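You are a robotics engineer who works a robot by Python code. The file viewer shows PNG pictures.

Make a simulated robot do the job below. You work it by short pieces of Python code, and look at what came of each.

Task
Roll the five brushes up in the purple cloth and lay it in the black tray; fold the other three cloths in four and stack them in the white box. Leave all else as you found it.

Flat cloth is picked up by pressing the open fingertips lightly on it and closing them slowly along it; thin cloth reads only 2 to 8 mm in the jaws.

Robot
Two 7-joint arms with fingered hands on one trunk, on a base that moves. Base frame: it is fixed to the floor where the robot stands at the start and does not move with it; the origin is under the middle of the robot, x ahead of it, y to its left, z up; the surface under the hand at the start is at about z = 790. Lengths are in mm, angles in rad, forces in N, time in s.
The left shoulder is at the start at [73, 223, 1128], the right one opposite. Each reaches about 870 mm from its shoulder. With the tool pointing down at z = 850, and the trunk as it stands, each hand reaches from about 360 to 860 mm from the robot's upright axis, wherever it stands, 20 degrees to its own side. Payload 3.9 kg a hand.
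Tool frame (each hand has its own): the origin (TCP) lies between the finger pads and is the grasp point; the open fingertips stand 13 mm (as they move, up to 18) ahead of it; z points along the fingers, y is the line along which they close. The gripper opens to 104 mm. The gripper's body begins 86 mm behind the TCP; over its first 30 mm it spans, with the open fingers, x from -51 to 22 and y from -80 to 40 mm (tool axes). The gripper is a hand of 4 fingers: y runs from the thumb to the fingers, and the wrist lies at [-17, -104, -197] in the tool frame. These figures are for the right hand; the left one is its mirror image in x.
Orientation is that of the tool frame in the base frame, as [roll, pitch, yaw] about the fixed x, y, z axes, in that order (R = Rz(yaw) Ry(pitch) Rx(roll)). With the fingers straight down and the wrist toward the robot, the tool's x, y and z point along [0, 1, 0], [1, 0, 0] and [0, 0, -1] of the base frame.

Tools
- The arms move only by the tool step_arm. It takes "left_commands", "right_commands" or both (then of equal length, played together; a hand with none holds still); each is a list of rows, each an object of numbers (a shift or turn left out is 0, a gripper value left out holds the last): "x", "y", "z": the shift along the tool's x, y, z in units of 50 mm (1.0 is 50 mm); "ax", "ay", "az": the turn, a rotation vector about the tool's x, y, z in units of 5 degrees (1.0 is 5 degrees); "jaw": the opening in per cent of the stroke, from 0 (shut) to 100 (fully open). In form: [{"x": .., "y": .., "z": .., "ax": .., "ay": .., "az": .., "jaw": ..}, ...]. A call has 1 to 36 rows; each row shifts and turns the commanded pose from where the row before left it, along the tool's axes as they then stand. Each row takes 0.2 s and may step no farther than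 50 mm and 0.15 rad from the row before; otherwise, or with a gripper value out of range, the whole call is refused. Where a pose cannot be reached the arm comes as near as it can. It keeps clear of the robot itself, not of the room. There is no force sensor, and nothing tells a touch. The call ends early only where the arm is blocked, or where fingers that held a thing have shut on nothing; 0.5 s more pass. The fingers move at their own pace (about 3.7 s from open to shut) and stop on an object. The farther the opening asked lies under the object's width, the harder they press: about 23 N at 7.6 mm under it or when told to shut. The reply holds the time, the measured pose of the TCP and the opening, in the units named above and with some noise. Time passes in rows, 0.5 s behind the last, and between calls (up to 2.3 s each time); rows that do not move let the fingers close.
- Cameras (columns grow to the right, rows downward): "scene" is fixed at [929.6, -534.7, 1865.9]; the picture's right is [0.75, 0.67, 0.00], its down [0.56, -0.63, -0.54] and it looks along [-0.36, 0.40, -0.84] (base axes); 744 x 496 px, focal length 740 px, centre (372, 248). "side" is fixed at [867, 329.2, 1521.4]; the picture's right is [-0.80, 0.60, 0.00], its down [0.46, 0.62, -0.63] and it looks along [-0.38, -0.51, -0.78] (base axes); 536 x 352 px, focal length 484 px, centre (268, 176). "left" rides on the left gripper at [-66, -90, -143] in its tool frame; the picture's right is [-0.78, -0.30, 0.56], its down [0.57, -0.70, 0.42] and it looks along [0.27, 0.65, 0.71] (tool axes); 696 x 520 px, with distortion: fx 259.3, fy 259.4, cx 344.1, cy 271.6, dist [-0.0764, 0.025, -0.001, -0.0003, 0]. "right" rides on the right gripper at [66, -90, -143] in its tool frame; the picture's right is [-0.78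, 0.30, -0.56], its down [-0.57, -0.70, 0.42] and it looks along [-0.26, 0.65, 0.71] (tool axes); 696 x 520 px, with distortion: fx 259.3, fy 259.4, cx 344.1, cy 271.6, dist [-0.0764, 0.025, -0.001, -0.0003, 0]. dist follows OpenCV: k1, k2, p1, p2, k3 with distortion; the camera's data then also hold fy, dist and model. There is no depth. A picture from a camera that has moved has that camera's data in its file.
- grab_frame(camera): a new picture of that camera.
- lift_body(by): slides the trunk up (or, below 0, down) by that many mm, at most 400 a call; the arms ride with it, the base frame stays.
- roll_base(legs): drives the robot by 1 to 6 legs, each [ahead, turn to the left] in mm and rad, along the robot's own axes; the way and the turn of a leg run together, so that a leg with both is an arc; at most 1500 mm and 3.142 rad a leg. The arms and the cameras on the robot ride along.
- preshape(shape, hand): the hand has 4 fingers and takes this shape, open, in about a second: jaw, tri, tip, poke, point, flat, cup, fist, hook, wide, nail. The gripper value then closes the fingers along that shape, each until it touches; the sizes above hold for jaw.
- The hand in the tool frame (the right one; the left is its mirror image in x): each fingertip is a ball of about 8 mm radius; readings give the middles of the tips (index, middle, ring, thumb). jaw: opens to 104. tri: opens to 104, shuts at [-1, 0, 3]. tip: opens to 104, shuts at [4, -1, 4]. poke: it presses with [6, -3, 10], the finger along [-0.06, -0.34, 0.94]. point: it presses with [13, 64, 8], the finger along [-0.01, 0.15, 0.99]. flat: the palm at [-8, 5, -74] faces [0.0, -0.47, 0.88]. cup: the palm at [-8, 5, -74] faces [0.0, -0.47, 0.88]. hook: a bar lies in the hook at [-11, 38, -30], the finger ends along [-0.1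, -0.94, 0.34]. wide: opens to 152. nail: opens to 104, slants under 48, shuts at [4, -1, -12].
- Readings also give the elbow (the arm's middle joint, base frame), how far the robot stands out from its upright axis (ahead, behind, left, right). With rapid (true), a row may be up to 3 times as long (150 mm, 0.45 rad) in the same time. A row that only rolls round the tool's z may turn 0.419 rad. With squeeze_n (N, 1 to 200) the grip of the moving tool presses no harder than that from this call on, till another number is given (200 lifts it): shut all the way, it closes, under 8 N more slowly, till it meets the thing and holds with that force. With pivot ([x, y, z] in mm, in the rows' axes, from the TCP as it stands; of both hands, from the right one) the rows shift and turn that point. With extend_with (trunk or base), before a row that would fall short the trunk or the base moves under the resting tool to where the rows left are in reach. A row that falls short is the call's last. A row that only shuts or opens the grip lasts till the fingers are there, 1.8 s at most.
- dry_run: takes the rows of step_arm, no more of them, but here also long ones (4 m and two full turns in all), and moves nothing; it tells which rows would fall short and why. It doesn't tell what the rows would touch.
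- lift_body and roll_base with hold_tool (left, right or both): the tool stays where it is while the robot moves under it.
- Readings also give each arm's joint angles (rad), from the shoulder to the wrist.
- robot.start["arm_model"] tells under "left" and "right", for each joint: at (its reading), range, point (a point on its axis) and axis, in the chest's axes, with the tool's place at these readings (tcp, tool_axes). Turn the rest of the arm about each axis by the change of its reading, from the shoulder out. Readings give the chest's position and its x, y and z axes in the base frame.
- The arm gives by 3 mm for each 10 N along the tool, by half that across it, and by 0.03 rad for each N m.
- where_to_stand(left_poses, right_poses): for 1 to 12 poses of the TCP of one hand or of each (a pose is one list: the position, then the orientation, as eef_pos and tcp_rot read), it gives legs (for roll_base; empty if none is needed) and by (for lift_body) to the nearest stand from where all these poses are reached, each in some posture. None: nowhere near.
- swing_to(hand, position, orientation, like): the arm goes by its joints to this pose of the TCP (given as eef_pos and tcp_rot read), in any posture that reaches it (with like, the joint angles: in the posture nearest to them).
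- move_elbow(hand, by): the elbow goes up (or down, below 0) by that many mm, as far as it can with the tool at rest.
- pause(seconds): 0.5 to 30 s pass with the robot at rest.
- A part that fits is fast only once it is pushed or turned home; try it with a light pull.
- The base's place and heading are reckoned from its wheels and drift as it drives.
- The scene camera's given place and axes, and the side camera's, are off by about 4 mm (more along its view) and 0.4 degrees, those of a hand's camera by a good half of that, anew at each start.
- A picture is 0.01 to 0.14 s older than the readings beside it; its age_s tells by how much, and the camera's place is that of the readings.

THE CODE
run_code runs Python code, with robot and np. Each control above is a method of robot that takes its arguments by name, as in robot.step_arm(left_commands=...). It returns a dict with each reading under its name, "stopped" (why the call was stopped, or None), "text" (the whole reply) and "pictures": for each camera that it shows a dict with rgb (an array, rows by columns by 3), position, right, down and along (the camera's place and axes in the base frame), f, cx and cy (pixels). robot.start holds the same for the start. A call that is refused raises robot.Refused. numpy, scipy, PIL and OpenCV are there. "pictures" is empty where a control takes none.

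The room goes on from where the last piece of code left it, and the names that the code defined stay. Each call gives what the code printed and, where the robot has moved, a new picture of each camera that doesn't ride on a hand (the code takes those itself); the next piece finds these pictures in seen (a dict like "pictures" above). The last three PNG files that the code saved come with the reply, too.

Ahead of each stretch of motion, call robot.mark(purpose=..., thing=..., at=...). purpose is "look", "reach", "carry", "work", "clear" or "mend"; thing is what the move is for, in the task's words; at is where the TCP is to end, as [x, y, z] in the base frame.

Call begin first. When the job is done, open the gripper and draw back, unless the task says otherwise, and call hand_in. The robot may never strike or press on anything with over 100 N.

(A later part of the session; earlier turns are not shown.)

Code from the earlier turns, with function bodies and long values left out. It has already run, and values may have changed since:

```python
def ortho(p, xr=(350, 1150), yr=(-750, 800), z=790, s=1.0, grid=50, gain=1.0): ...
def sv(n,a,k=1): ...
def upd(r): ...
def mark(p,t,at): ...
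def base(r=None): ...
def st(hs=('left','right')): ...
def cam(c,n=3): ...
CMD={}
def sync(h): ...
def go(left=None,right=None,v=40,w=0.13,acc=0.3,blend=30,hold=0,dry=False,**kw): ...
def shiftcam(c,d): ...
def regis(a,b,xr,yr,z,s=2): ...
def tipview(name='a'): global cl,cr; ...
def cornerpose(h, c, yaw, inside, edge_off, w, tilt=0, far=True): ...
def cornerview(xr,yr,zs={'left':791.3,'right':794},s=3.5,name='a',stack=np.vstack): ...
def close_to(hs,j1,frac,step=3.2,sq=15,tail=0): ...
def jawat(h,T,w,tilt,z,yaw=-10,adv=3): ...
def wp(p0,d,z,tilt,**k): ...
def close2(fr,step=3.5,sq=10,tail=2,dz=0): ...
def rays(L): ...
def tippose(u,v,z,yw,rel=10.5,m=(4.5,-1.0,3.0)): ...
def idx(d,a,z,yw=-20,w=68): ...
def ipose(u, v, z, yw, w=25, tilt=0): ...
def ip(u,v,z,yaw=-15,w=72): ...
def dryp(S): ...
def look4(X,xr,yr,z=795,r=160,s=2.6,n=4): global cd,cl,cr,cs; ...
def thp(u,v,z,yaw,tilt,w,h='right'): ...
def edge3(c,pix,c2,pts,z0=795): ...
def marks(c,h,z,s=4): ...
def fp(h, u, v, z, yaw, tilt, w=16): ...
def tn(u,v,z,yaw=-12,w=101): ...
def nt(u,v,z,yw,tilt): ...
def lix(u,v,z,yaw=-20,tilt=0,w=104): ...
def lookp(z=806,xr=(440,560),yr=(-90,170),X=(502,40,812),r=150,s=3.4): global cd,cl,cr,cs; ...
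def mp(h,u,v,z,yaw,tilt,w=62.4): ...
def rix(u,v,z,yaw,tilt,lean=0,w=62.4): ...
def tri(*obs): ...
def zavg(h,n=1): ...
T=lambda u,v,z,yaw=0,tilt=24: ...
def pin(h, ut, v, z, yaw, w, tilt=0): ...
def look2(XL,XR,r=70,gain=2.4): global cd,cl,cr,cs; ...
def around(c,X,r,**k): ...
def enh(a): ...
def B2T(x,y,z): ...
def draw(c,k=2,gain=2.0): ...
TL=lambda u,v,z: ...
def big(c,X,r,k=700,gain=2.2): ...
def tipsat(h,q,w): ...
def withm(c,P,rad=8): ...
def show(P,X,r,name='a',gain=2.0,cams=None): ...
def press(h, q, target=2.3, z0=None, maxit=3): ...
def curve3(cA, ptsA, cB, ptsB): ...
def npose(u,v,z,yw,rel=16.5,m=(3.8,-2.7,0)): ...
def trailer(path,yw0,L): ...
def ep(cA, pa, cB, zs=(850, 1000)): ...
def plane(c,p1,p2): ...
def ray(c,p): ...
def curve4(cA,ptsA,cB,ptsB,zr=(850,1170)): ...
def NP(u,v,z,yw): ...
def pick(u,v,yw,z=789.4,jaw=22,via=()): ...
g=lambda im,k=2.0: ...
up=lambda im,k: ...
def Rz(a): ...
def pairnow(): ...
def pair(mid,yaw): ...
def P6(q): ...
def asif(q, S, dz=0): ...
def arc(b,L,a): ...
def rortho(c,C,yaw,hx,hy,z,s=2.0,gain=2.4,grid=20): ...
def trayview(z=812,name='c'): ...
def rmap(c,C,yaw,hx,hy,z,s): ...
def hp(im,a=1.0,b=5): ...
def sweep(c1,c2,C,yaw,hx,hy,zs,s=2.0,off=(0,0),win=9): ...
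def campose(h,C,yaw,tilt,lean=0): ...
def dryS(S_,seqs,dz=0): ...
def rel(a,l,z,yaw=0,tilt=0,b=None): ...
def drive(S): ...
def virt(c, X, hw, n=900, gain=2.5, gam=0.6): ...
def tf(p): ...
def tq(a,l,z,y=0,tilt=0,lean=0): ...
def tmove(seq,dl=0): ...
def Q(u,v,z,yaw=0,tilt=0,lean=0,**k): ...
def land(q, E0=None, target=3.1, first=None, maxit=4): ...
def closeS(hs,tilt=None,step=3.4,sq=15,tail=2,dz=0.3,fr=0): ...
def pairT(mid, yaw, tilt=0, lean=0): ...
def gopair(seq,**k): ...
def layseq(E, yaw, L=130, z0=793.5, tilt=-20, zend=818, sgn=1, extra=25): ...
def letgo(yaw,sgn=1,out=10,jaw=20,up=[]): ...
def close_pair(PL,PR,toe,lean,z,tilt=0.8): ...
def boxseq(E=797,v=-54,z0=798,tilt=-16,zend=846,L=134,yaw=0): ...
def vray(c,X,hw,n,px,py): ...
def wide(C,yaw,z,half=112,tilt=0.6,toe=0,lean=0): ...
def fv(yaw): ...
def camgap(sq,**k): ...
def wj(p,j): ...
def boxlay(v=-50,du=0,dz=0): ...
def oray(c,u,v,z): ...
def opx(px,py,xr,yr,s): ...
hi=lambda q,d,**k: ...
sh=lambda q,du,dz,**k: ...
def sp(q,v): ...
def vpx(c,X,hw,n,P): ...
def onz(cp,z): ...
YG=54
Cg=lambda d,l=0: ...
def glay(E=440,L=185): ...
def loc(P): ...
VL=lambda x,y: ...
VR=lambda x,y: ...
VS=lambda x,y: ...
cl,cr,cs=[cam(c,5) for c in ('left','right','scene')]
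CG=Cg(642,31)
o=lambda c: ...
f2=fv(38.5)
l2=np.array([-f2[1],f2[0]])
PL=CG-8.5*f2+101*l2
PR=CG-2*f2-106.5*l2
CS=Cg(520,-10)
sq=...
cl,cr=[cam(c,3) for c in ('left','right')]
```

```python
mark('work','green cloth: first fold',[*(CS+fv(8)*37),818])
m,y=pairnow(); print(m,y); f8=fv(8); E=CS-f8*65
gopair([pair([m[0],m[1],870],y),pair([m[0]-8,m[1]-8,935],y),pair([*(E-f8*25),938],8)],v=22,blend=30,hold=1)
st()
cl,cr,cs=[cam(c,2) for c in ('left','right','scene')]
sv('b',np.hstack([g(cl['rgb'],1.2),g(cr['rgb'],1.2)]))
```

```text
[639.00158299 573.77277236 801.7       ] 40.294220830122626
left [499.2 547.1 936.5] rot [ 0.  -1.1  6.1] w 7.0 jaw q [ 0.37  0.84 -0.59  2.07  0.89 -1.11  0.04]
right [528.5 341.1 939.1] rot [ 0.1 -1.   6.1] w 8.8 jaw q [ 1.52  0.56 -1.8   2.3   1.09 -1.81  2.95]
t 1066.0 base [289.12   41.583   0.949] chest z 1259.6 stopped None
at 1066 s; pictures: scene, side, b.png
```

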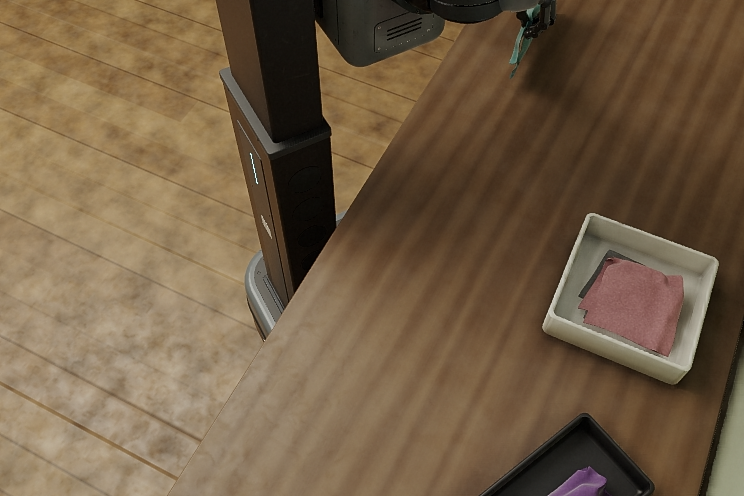

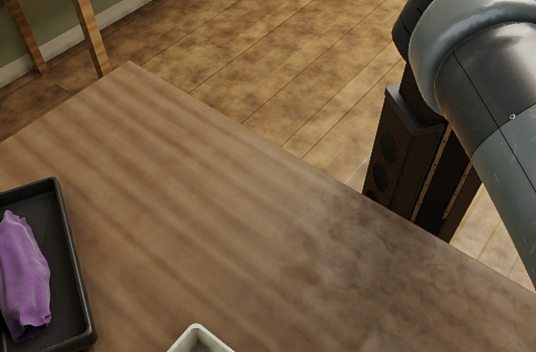

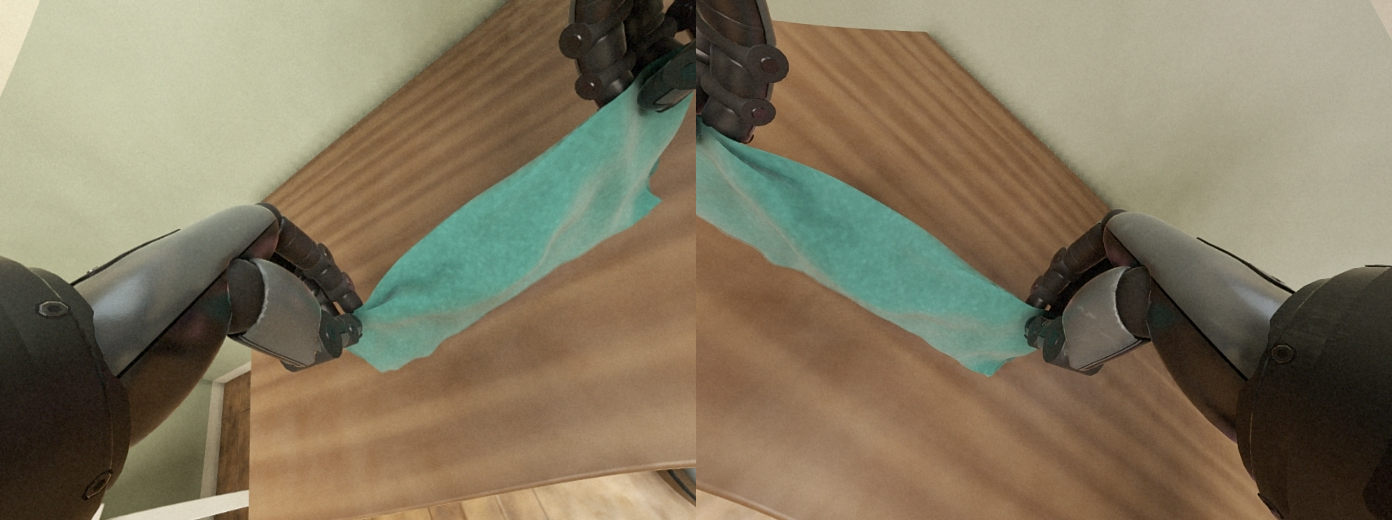

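```python
sq=[pairT([*(E+f8*a),z],8,t) for a,z,t in [(2,908,-3),(20,880,-7),(62,848,-14),(102,818,-20)]]
gopair(sq,v=17,blend=18)
st()
cl,cr,cs=[cam(c,3) for c in ('left','right','scene')]
o=lambda c:rortho(c,CS,8,110,160,794.5,s=2.3,gain=1.3)
sv('a',np.hstack([o(cl),o(cr)])); sv('b',o(cs))
```

```text
left [625.2 564.4 815.6] rot [-0.4 19.   6.3] w 7.0 jaw q [ 0.85  0.3  -0.92  1.11  0.88 -1.15 -0.04]
right [654.8 358.4 819.4] rot [-0.8 18.7  6.2] w 8.8 jaw q [ 1.34  0.87 -1.95  2.    0.94 -1.16  2.49]
t 1070.1 base [289.12   41.583   0.949] chest z 1259.8 stopped None
at 1070 s; pictures: scene, side, a.png, b.png
```

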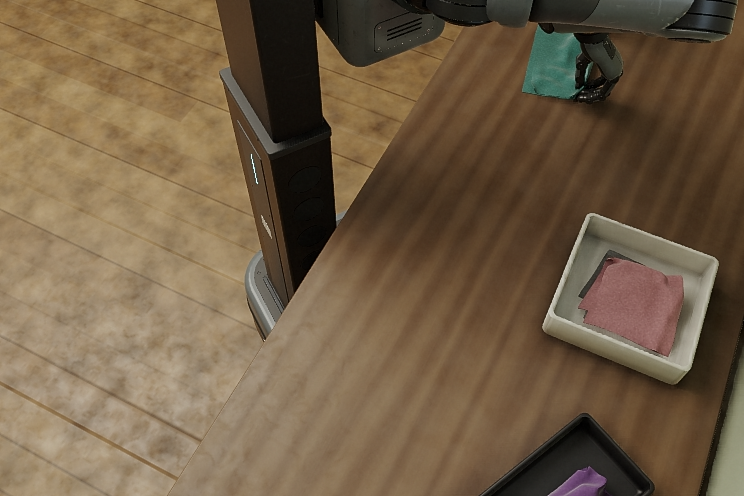

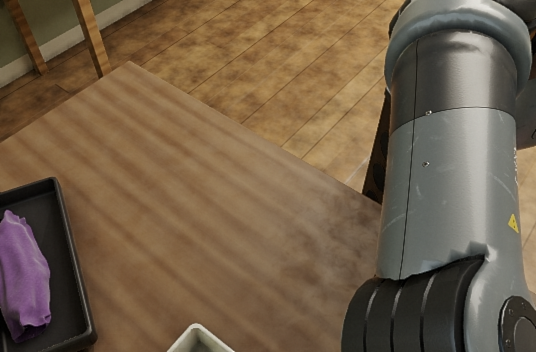

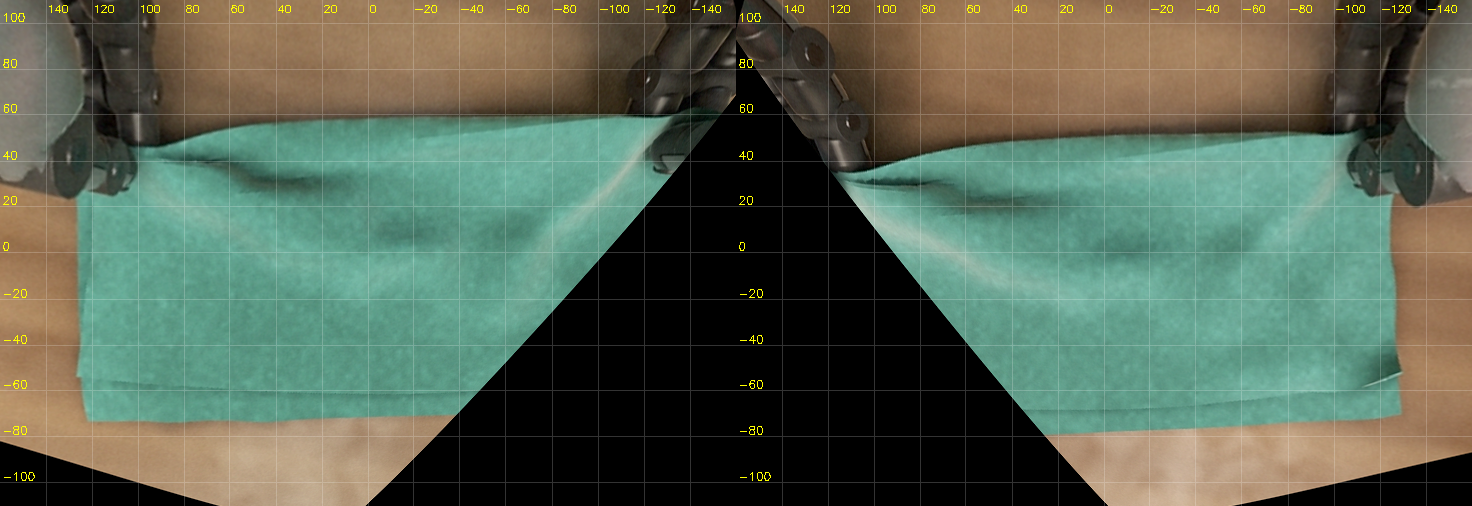

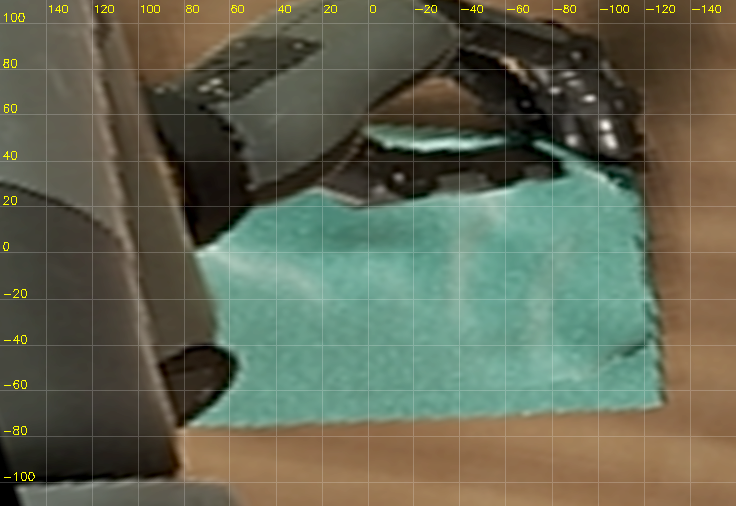

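```python
ups=[wj(wide(CS+f8*25,38,890,96,-6,4,3),30),wj(wide(CS+f8*8,68,892,72,0,9,6),40),wj(wide(CS-f8*2,99,878,48,1.6,12,8),45)]
print(camgap(ups))
mark('reach','green strip, its middle',[*CS,878])
letgo(8,up=ups)
st()
cl,cr,cs,cd=[cam(c,5) for c in ('left','right','scene','side')]
o=lambda c:rortho(c,CS,99,160,100,795,s=2.6,gain=1.3)
sv('a',np.hstack([o(cl),o(cr),o(cs)]))
sv('b',np.hstack([g(cl['rgb'],1.2),g(cr['rgb'],1.2)]))
```

```text
46.235064157513065
left [553.7 449.  878. ] rot [-7.7 -1.4 87.1] w 45.1 jaw q [ 0.24  0.22 -0.94  1.85 -0.36 -1.68  1.57]
right [648.4 463.5 877.5] rot [  7.9  -1.6 111.1] w 46.0 jaw q [ 1.56  0.87 -2.23  1.66  0.31  0.13  1.46]
t 1075.8 base [289.12   41.583   0.949] chest z 1259.6 stopped None
at 1076 s; pictures: scene, side, a.png, b.png
```

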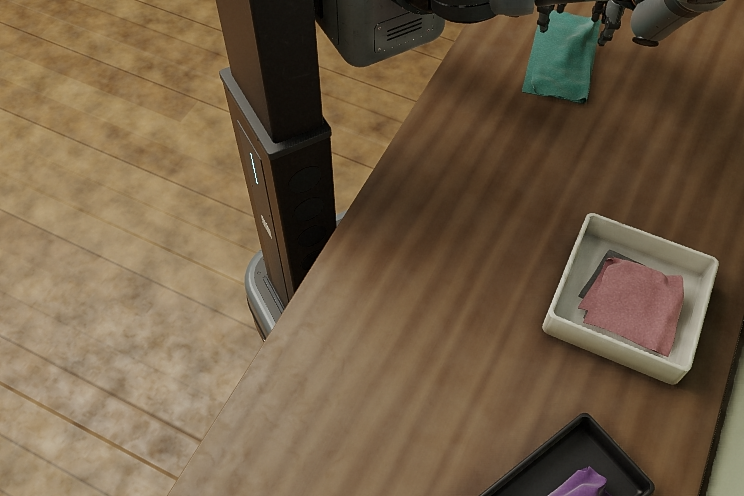

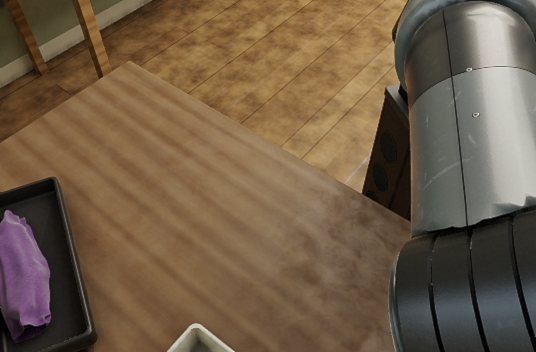

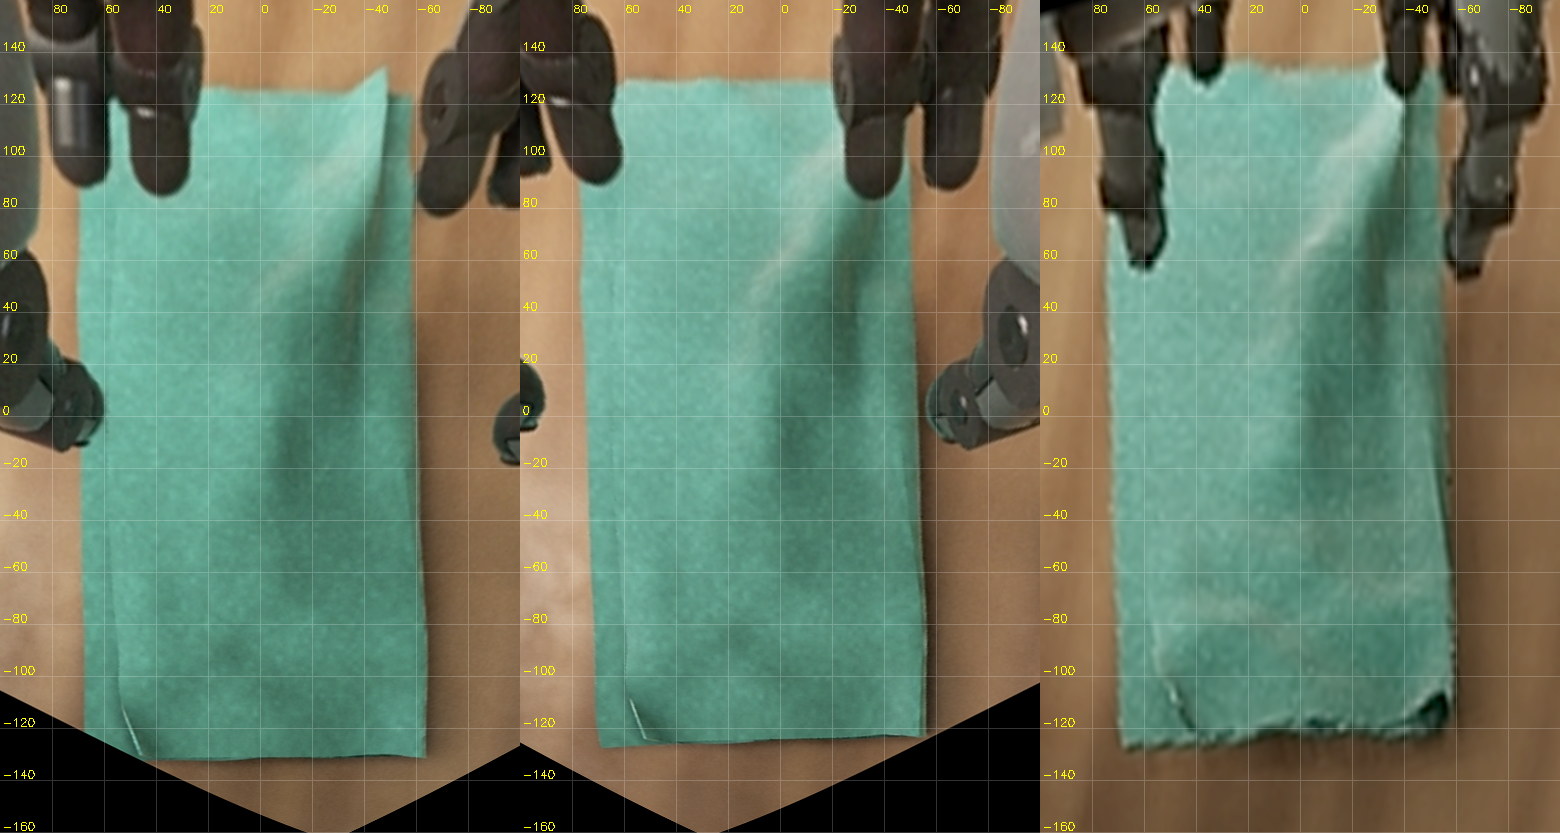

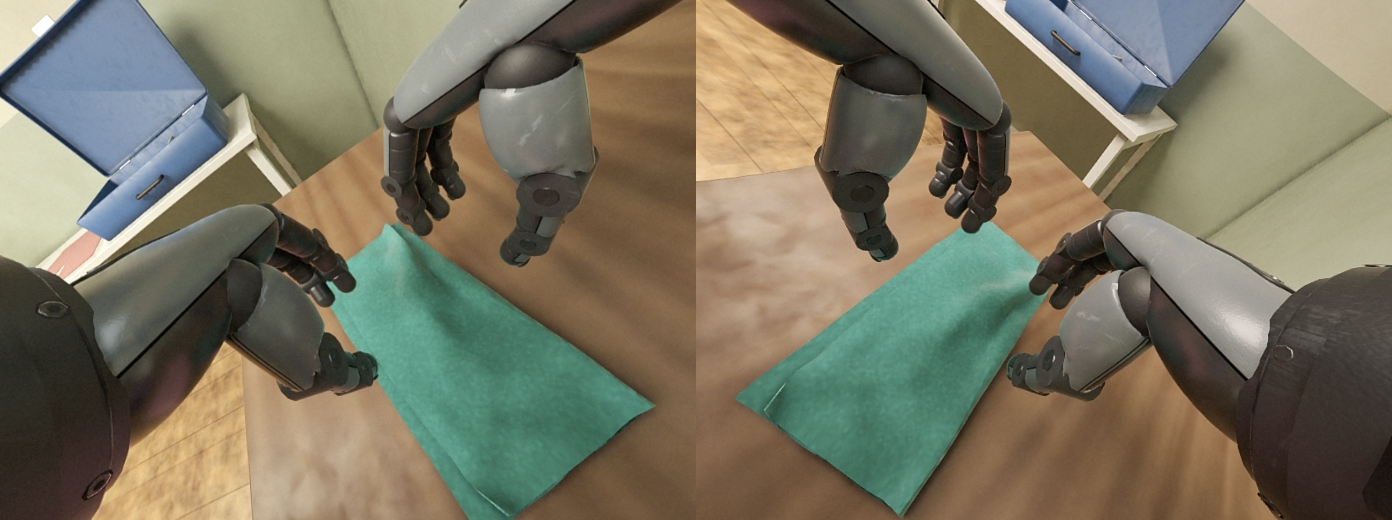

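```python
f9=fv(99); l9=np.array([-f9[1],f9[0]])
qL,qR=Q(*(CS-0.5*f9+41*l9),802.0,100.3-12,1.7,-10),Q(*(CS+5*f9-40*l9),804.2,100.3+12,1.7,10)
print(camgap([(qL,qR)]))
mark('work','green strip: pinch its middle for the second fold',[*CS,802])
land({'left':qL,'right':qR},target=3.5)
try: closeS(('left','right'),sq=18,dz=0)
except RuntimeError as e: print(e)
st()
cl,cr,cs,cd=[cam(c,3) for c in ('left','right','scene','side')]
sv('a',np.hstack([o(cl),o(cr),o(cs)]))
sv('c',np.hstack([g(cl['rgb'],1.2),g(cr['rgb'],1.2)]))
```

```text
42.03193378325423
{'left': (np.float64(802.0), np.float64(3.3)), 'right': (np.float64(804.2), np.float64(1.9))}
{'left': (np.float64(802.0), np.float64(3.5)), 'right': (np.float64(802.6), np.float64(3.9))}
left [562.  450.2 805. ] rot [-9.8 -2.  88.4] w 9.0 jaw q [ 0.21  0.22 -0.99  1.64 -0.4  -1.47  1.73]
right [640.8 468.6 805. ] rot [ 10.   -2.1 112.4] w 7.5 jaw q [ 1.34  0.74 -2.14  1.43  0.32  0.19  1.36]
t 1083.4 base [289.12   41.583   0.949] chest z 1260.0 stopped None
at 1083 s; pictures: scene, side, a.png, c.png
```

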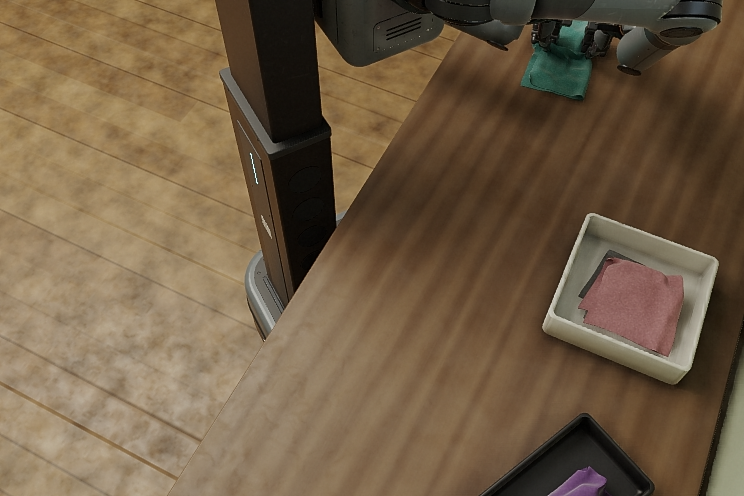

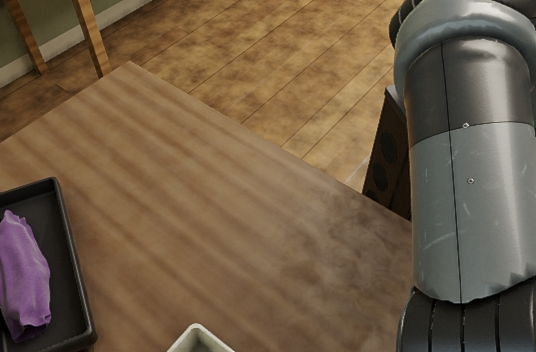

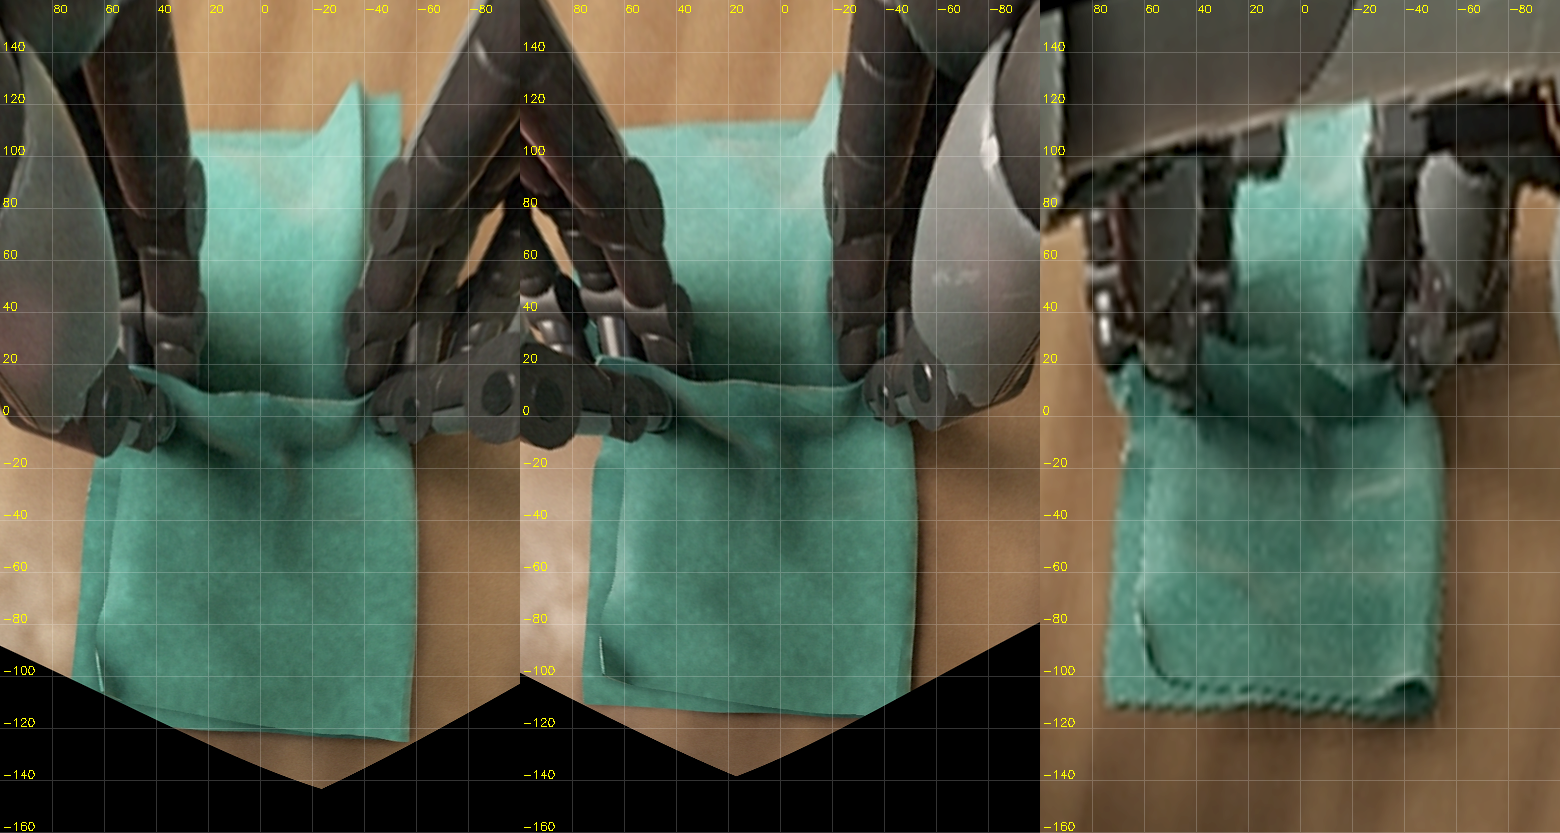

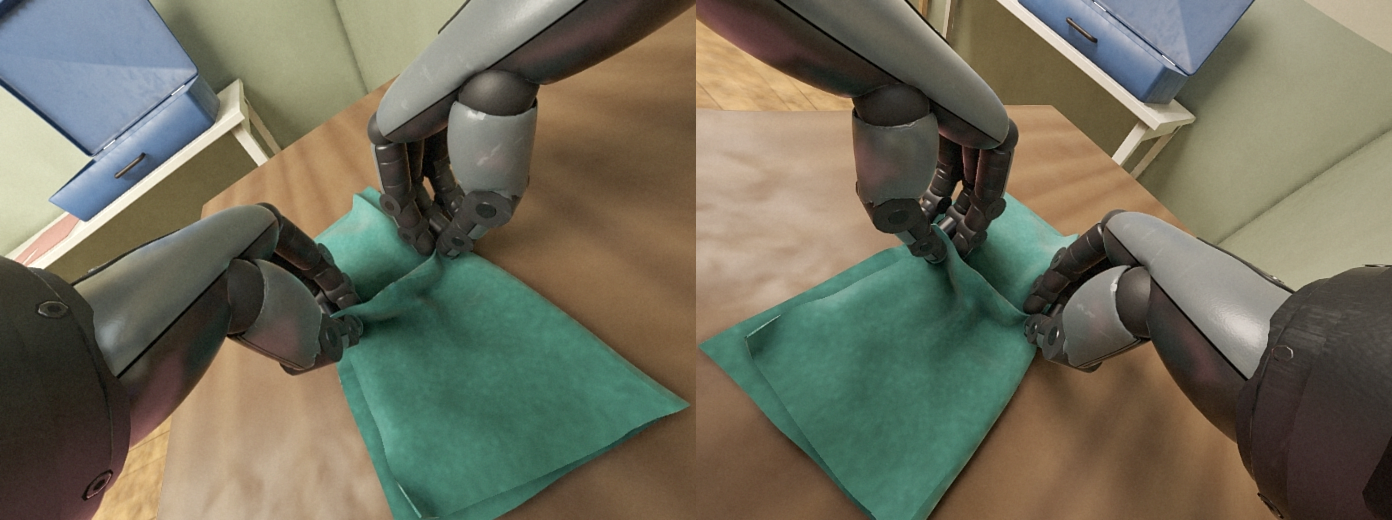

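```python
mark('carry','green cloth folded in four, to the white box',[900,-52,1010])
m,y=pairnow(); print(m,y)
try: gopair([pair([m[0],m[1],860],y),pair([m[0],m[1],945],y)],v=14,blend=20)
except RuntimeError as e: print(e)
st()
cl,cr,cs,cd=[cam(c,3) for c in ('left','right','scene','side')]
sv('b',np.hstack([g(cl['rgb'],1.2),g(cr['rgb'],1.2)]))
sv('c',virt(cs,[m[0],m[1],880],120,n=900,gain=1.4))
```

```text
[602.01243484 458.53795951 802.3       ] 102.88449157005306
left [563.2 449.4 944.7] rot [-9.7 -1.7 88.4] w 3.7 jaw q [ 0.31  0.16 -0.9   1.94 -0.35 -1.82  1.52]
right [642.  467.4 944.5] rot [ 10.1  -1.7 112.3] w 5.3 jaw q [ 1.78  0.9  -2.34  1.73  0.33  0.24  1.57]
t 1086.5 base [289.12   41.583   0.949] chest z 1260.0 stopped None
at 1087 s; pictures: scene, side, b.png, c.png
```

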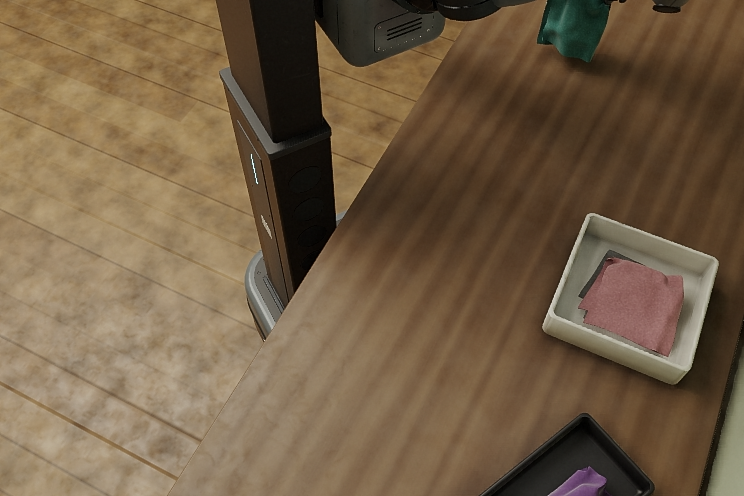

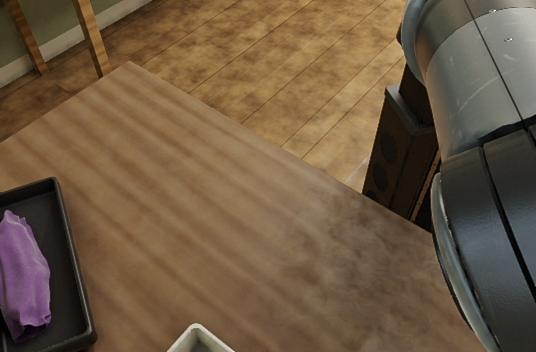

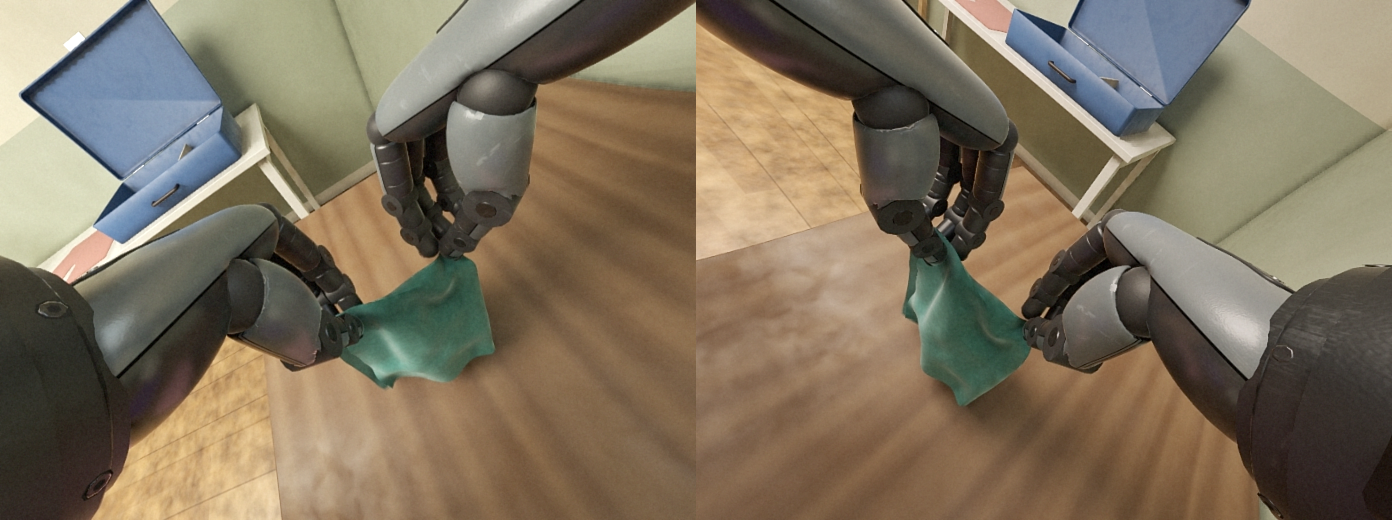

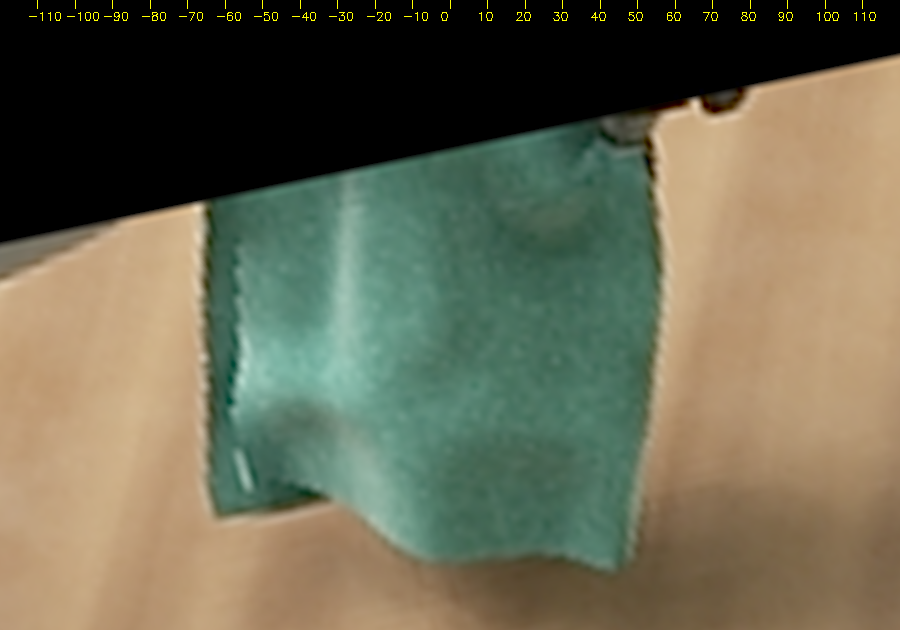

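```python
gopair([pair([606,452,1008],80)],v=20,w=0.11)
S=base(); S[2]=np.radians(-2)
sq=[pair([800,-63,1008],0)]+[pairT([u,-63,z],0,t) for u,z,t in [(795,958,0),(806,932,-1),(840,915,-4),(872,888,-7),(897,852,-10)]]
dryS(S,{'left':[s[0] for s in sq],'right':[s[1] for s in sq]})
r=upd(robot.roll_base(legs=[[0.,float(S[2]-base()[2])]])); print(r['stopped'])
for h in ('left','right'): CMD[h]=sync(h)
print(pairnow())
gopair([pair([802,-63,1005],0)],v=20,w=0.11)
st()
cl,cr,cs,cd=[cam(c) for c in ('left','right','scene','side')]
o=lambda c:ortho(c,(730,1010),(-200,90),854,2.2,gain=1.2,grid=20)
sv('a',np.hstack([o(cl),o(cr)]))
sv('c',virt(cs,[800,-80,920],130,n=900,gain=1.3))
```

```text
every row is in reach
None
(array([ 802.20975689,    0.63223089, 1007.60368803]), np.float64(22.54627814175131))
left [ 802.7  -22.8 1005.5] rot [ -9.9  -1.8 -13.8] w 2.9 jaw q [ 0.49  0.26 -0.77  2.03  0.17 -1.55  0.89]
right [ 802.6 -102.6 1004.6] rot [10.  -2.2 10.4] w 2.6 jaw q [ 1.8   1.38 -2.23  2.29  0.47 -0.53  1.79]
t 1094.4 base [284.746  44.542  -0.043] chest z 1259.7 stopped None
at 1095 s; pictures: scene, side, a.png, c.png
```

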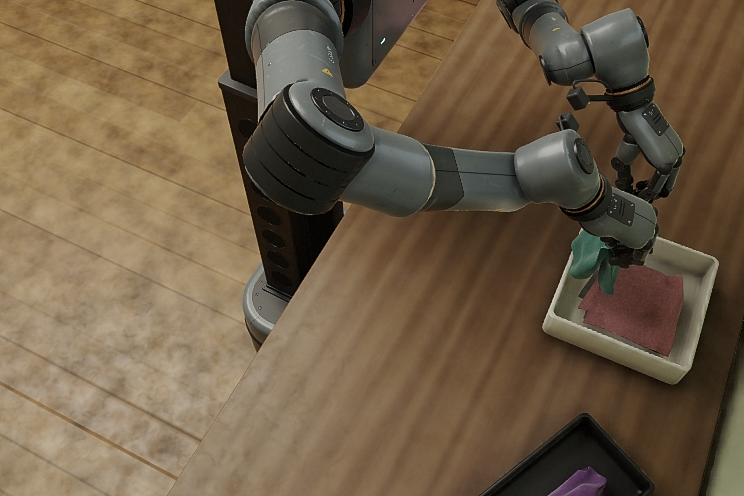

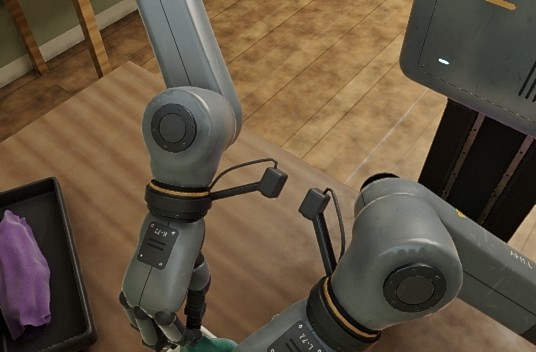

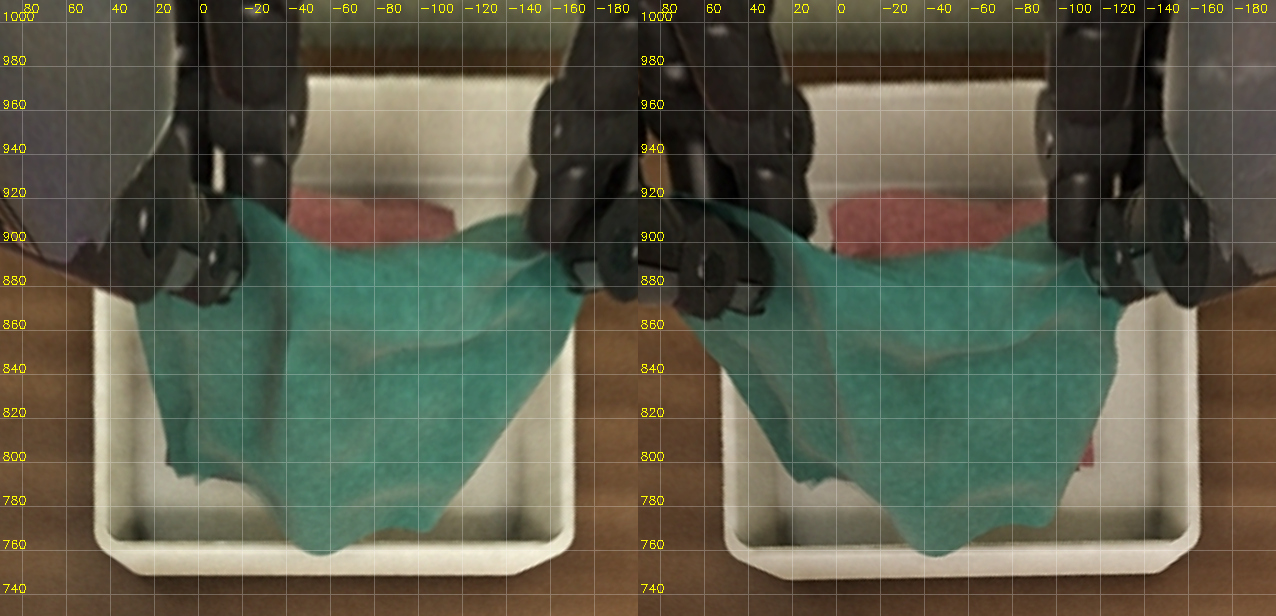

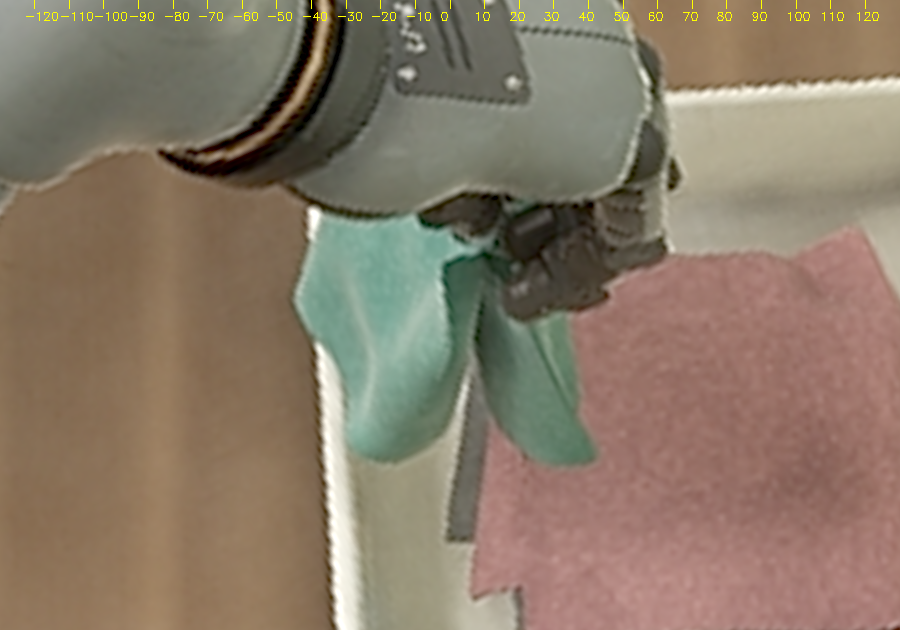

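```python
mark('carry','green cloth onto the stack in the white box',[903,-63,852])
sq=[pairT([u,-63,z],0,t) for u,z,t in [(816,990,0),(810,963,0),(780,951,-1),(788,933,-2),(828,918,-4),(868,892,-7),(903,852,-10)]]
for i in range(3,7):
    for q in sq[i]: q['v']=15
try: gopair(sq,v=19,blend=12)
except RuntimeError as e: print(e)
st()
cl,cr,cs,cd=[cam(c) for c in ('left','right','scene','side')]
o=lambda c:ortho(c,(760,970),(-155,45),810,3.4,gain=1.5,grid=20)
sv('a',np.hstack([o(cl),o(cr)]))
sv('c',virt(cs,[860,-80,820],120,n=900,gain=1.6))
```

```text
left [903.1 -22.6 852.3] rot [-12.1   7.8 -14.1] w 2.6 jaw q [ 0.67  0.22 -0.81  1.34  0.44 -1.11  0.8 ]
right [ 903.9 -101.9  851.6] rot [12.   7.8 10.4] w 2.6 jaw q [ 1.57  0.82 -2.28  1.57  0.79 -0.18  1.71]
t 1099.0 base [284.746  44.542  -0.043] chest z 1259.7 stopped None
at 1099 s; pictures: scene, side, a.png, c.png
```

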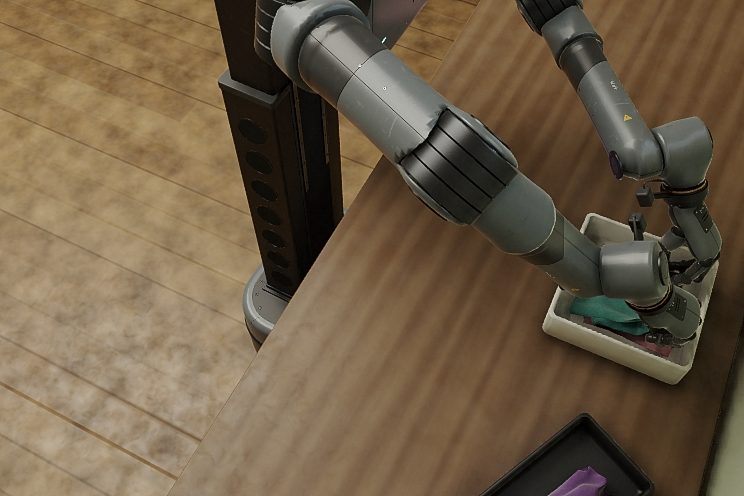

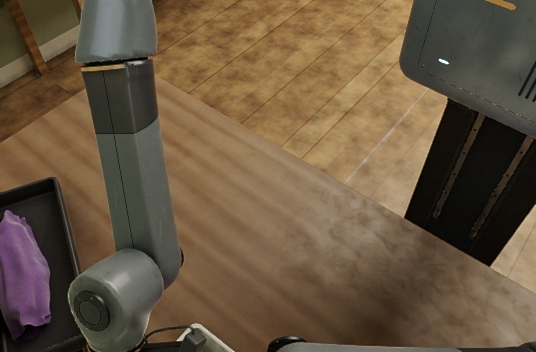

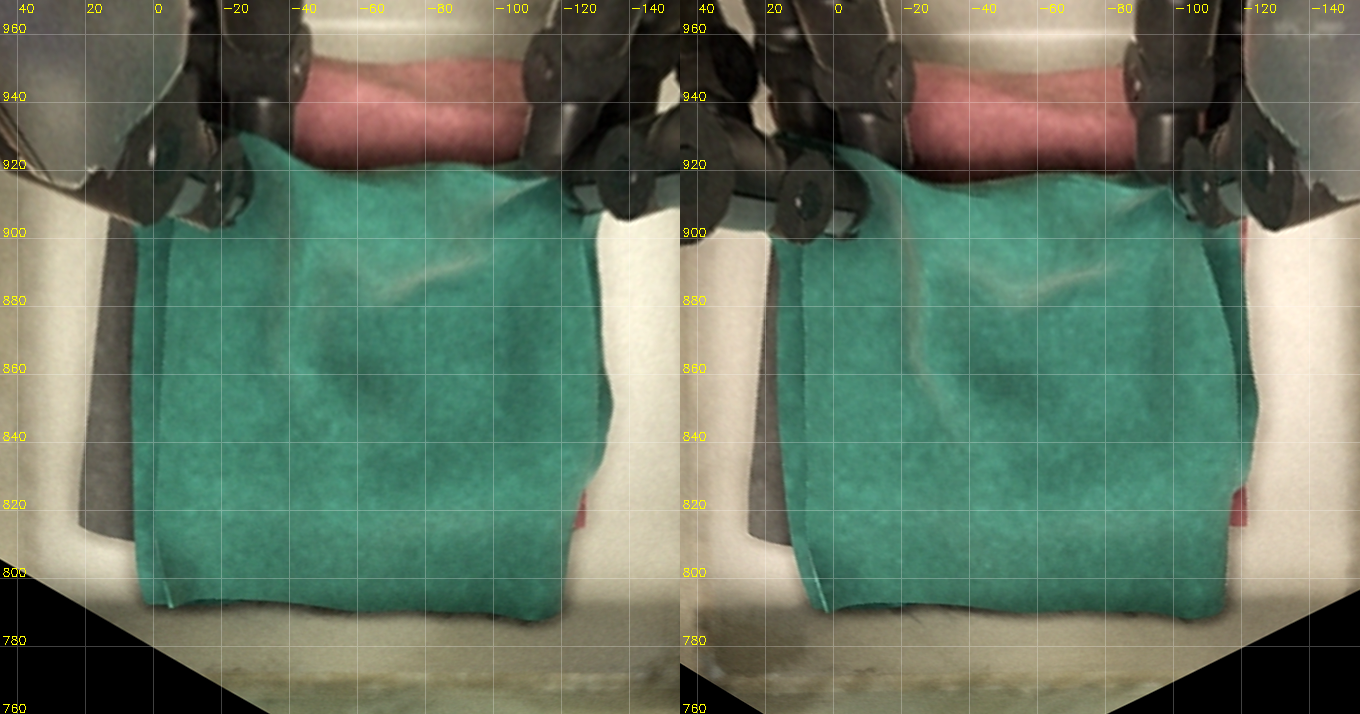

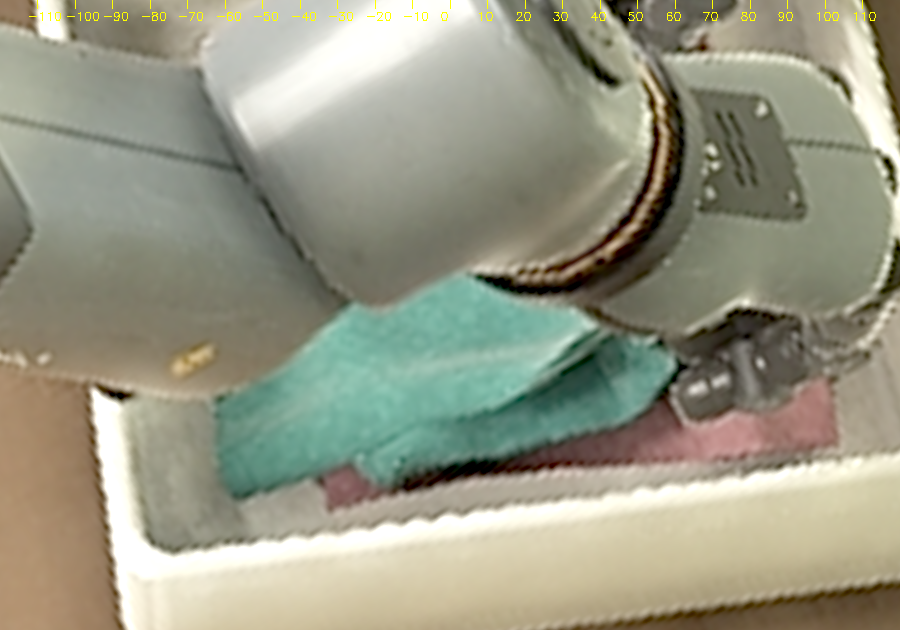

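```python
gopair([pairT([920,-62,852],0,2)],v=10)
cl,cr,cs=[cam(c,2) for c in ('left','right','scene')]
sv('b',np.hstack([o(cl),o(cr)]))
mark('clear','green cloth in the white box',[868,-57,935])
letgo(0,out=6,jaw=18,up=[wj((Q(866,-4,935,-12,1.5,-7),Q(868,-110,935,12,1.5,7)),60)])
st()
cl,cr,cs,cd=[cam(c) for c in ('left','right','scene','side')]
o=lambda c:ortho(c,(750,990),(-170,60),815,3,gain=1.4,grid=20)
sv('a',np.hstack([o(cl),o(cr)]))
sv('c',virt(cs,[870,-60,825],130,n=900,gain=1.5))
```

```text
left [865.9  -3.4 934. ] rot [ -7.3  -1.4 -11.9] w 62.7 jaw q [ 0.55  0.33 -0.81  1.76  0.21 -1.31  0.91]
right [ 868.8 -109.2  935.3] rot [ 7.2 -1.4 11.8] w 62.0 jaw q [ 1.58  1.14 -2.12  1.95  0.46 -0.45  1.76]
t 1103.5 base [284.746  44.542  -0.043] chest z 1259.6 stopped None
at 1103 s; pictures: scene, side, b.png, a.png, c.png
```

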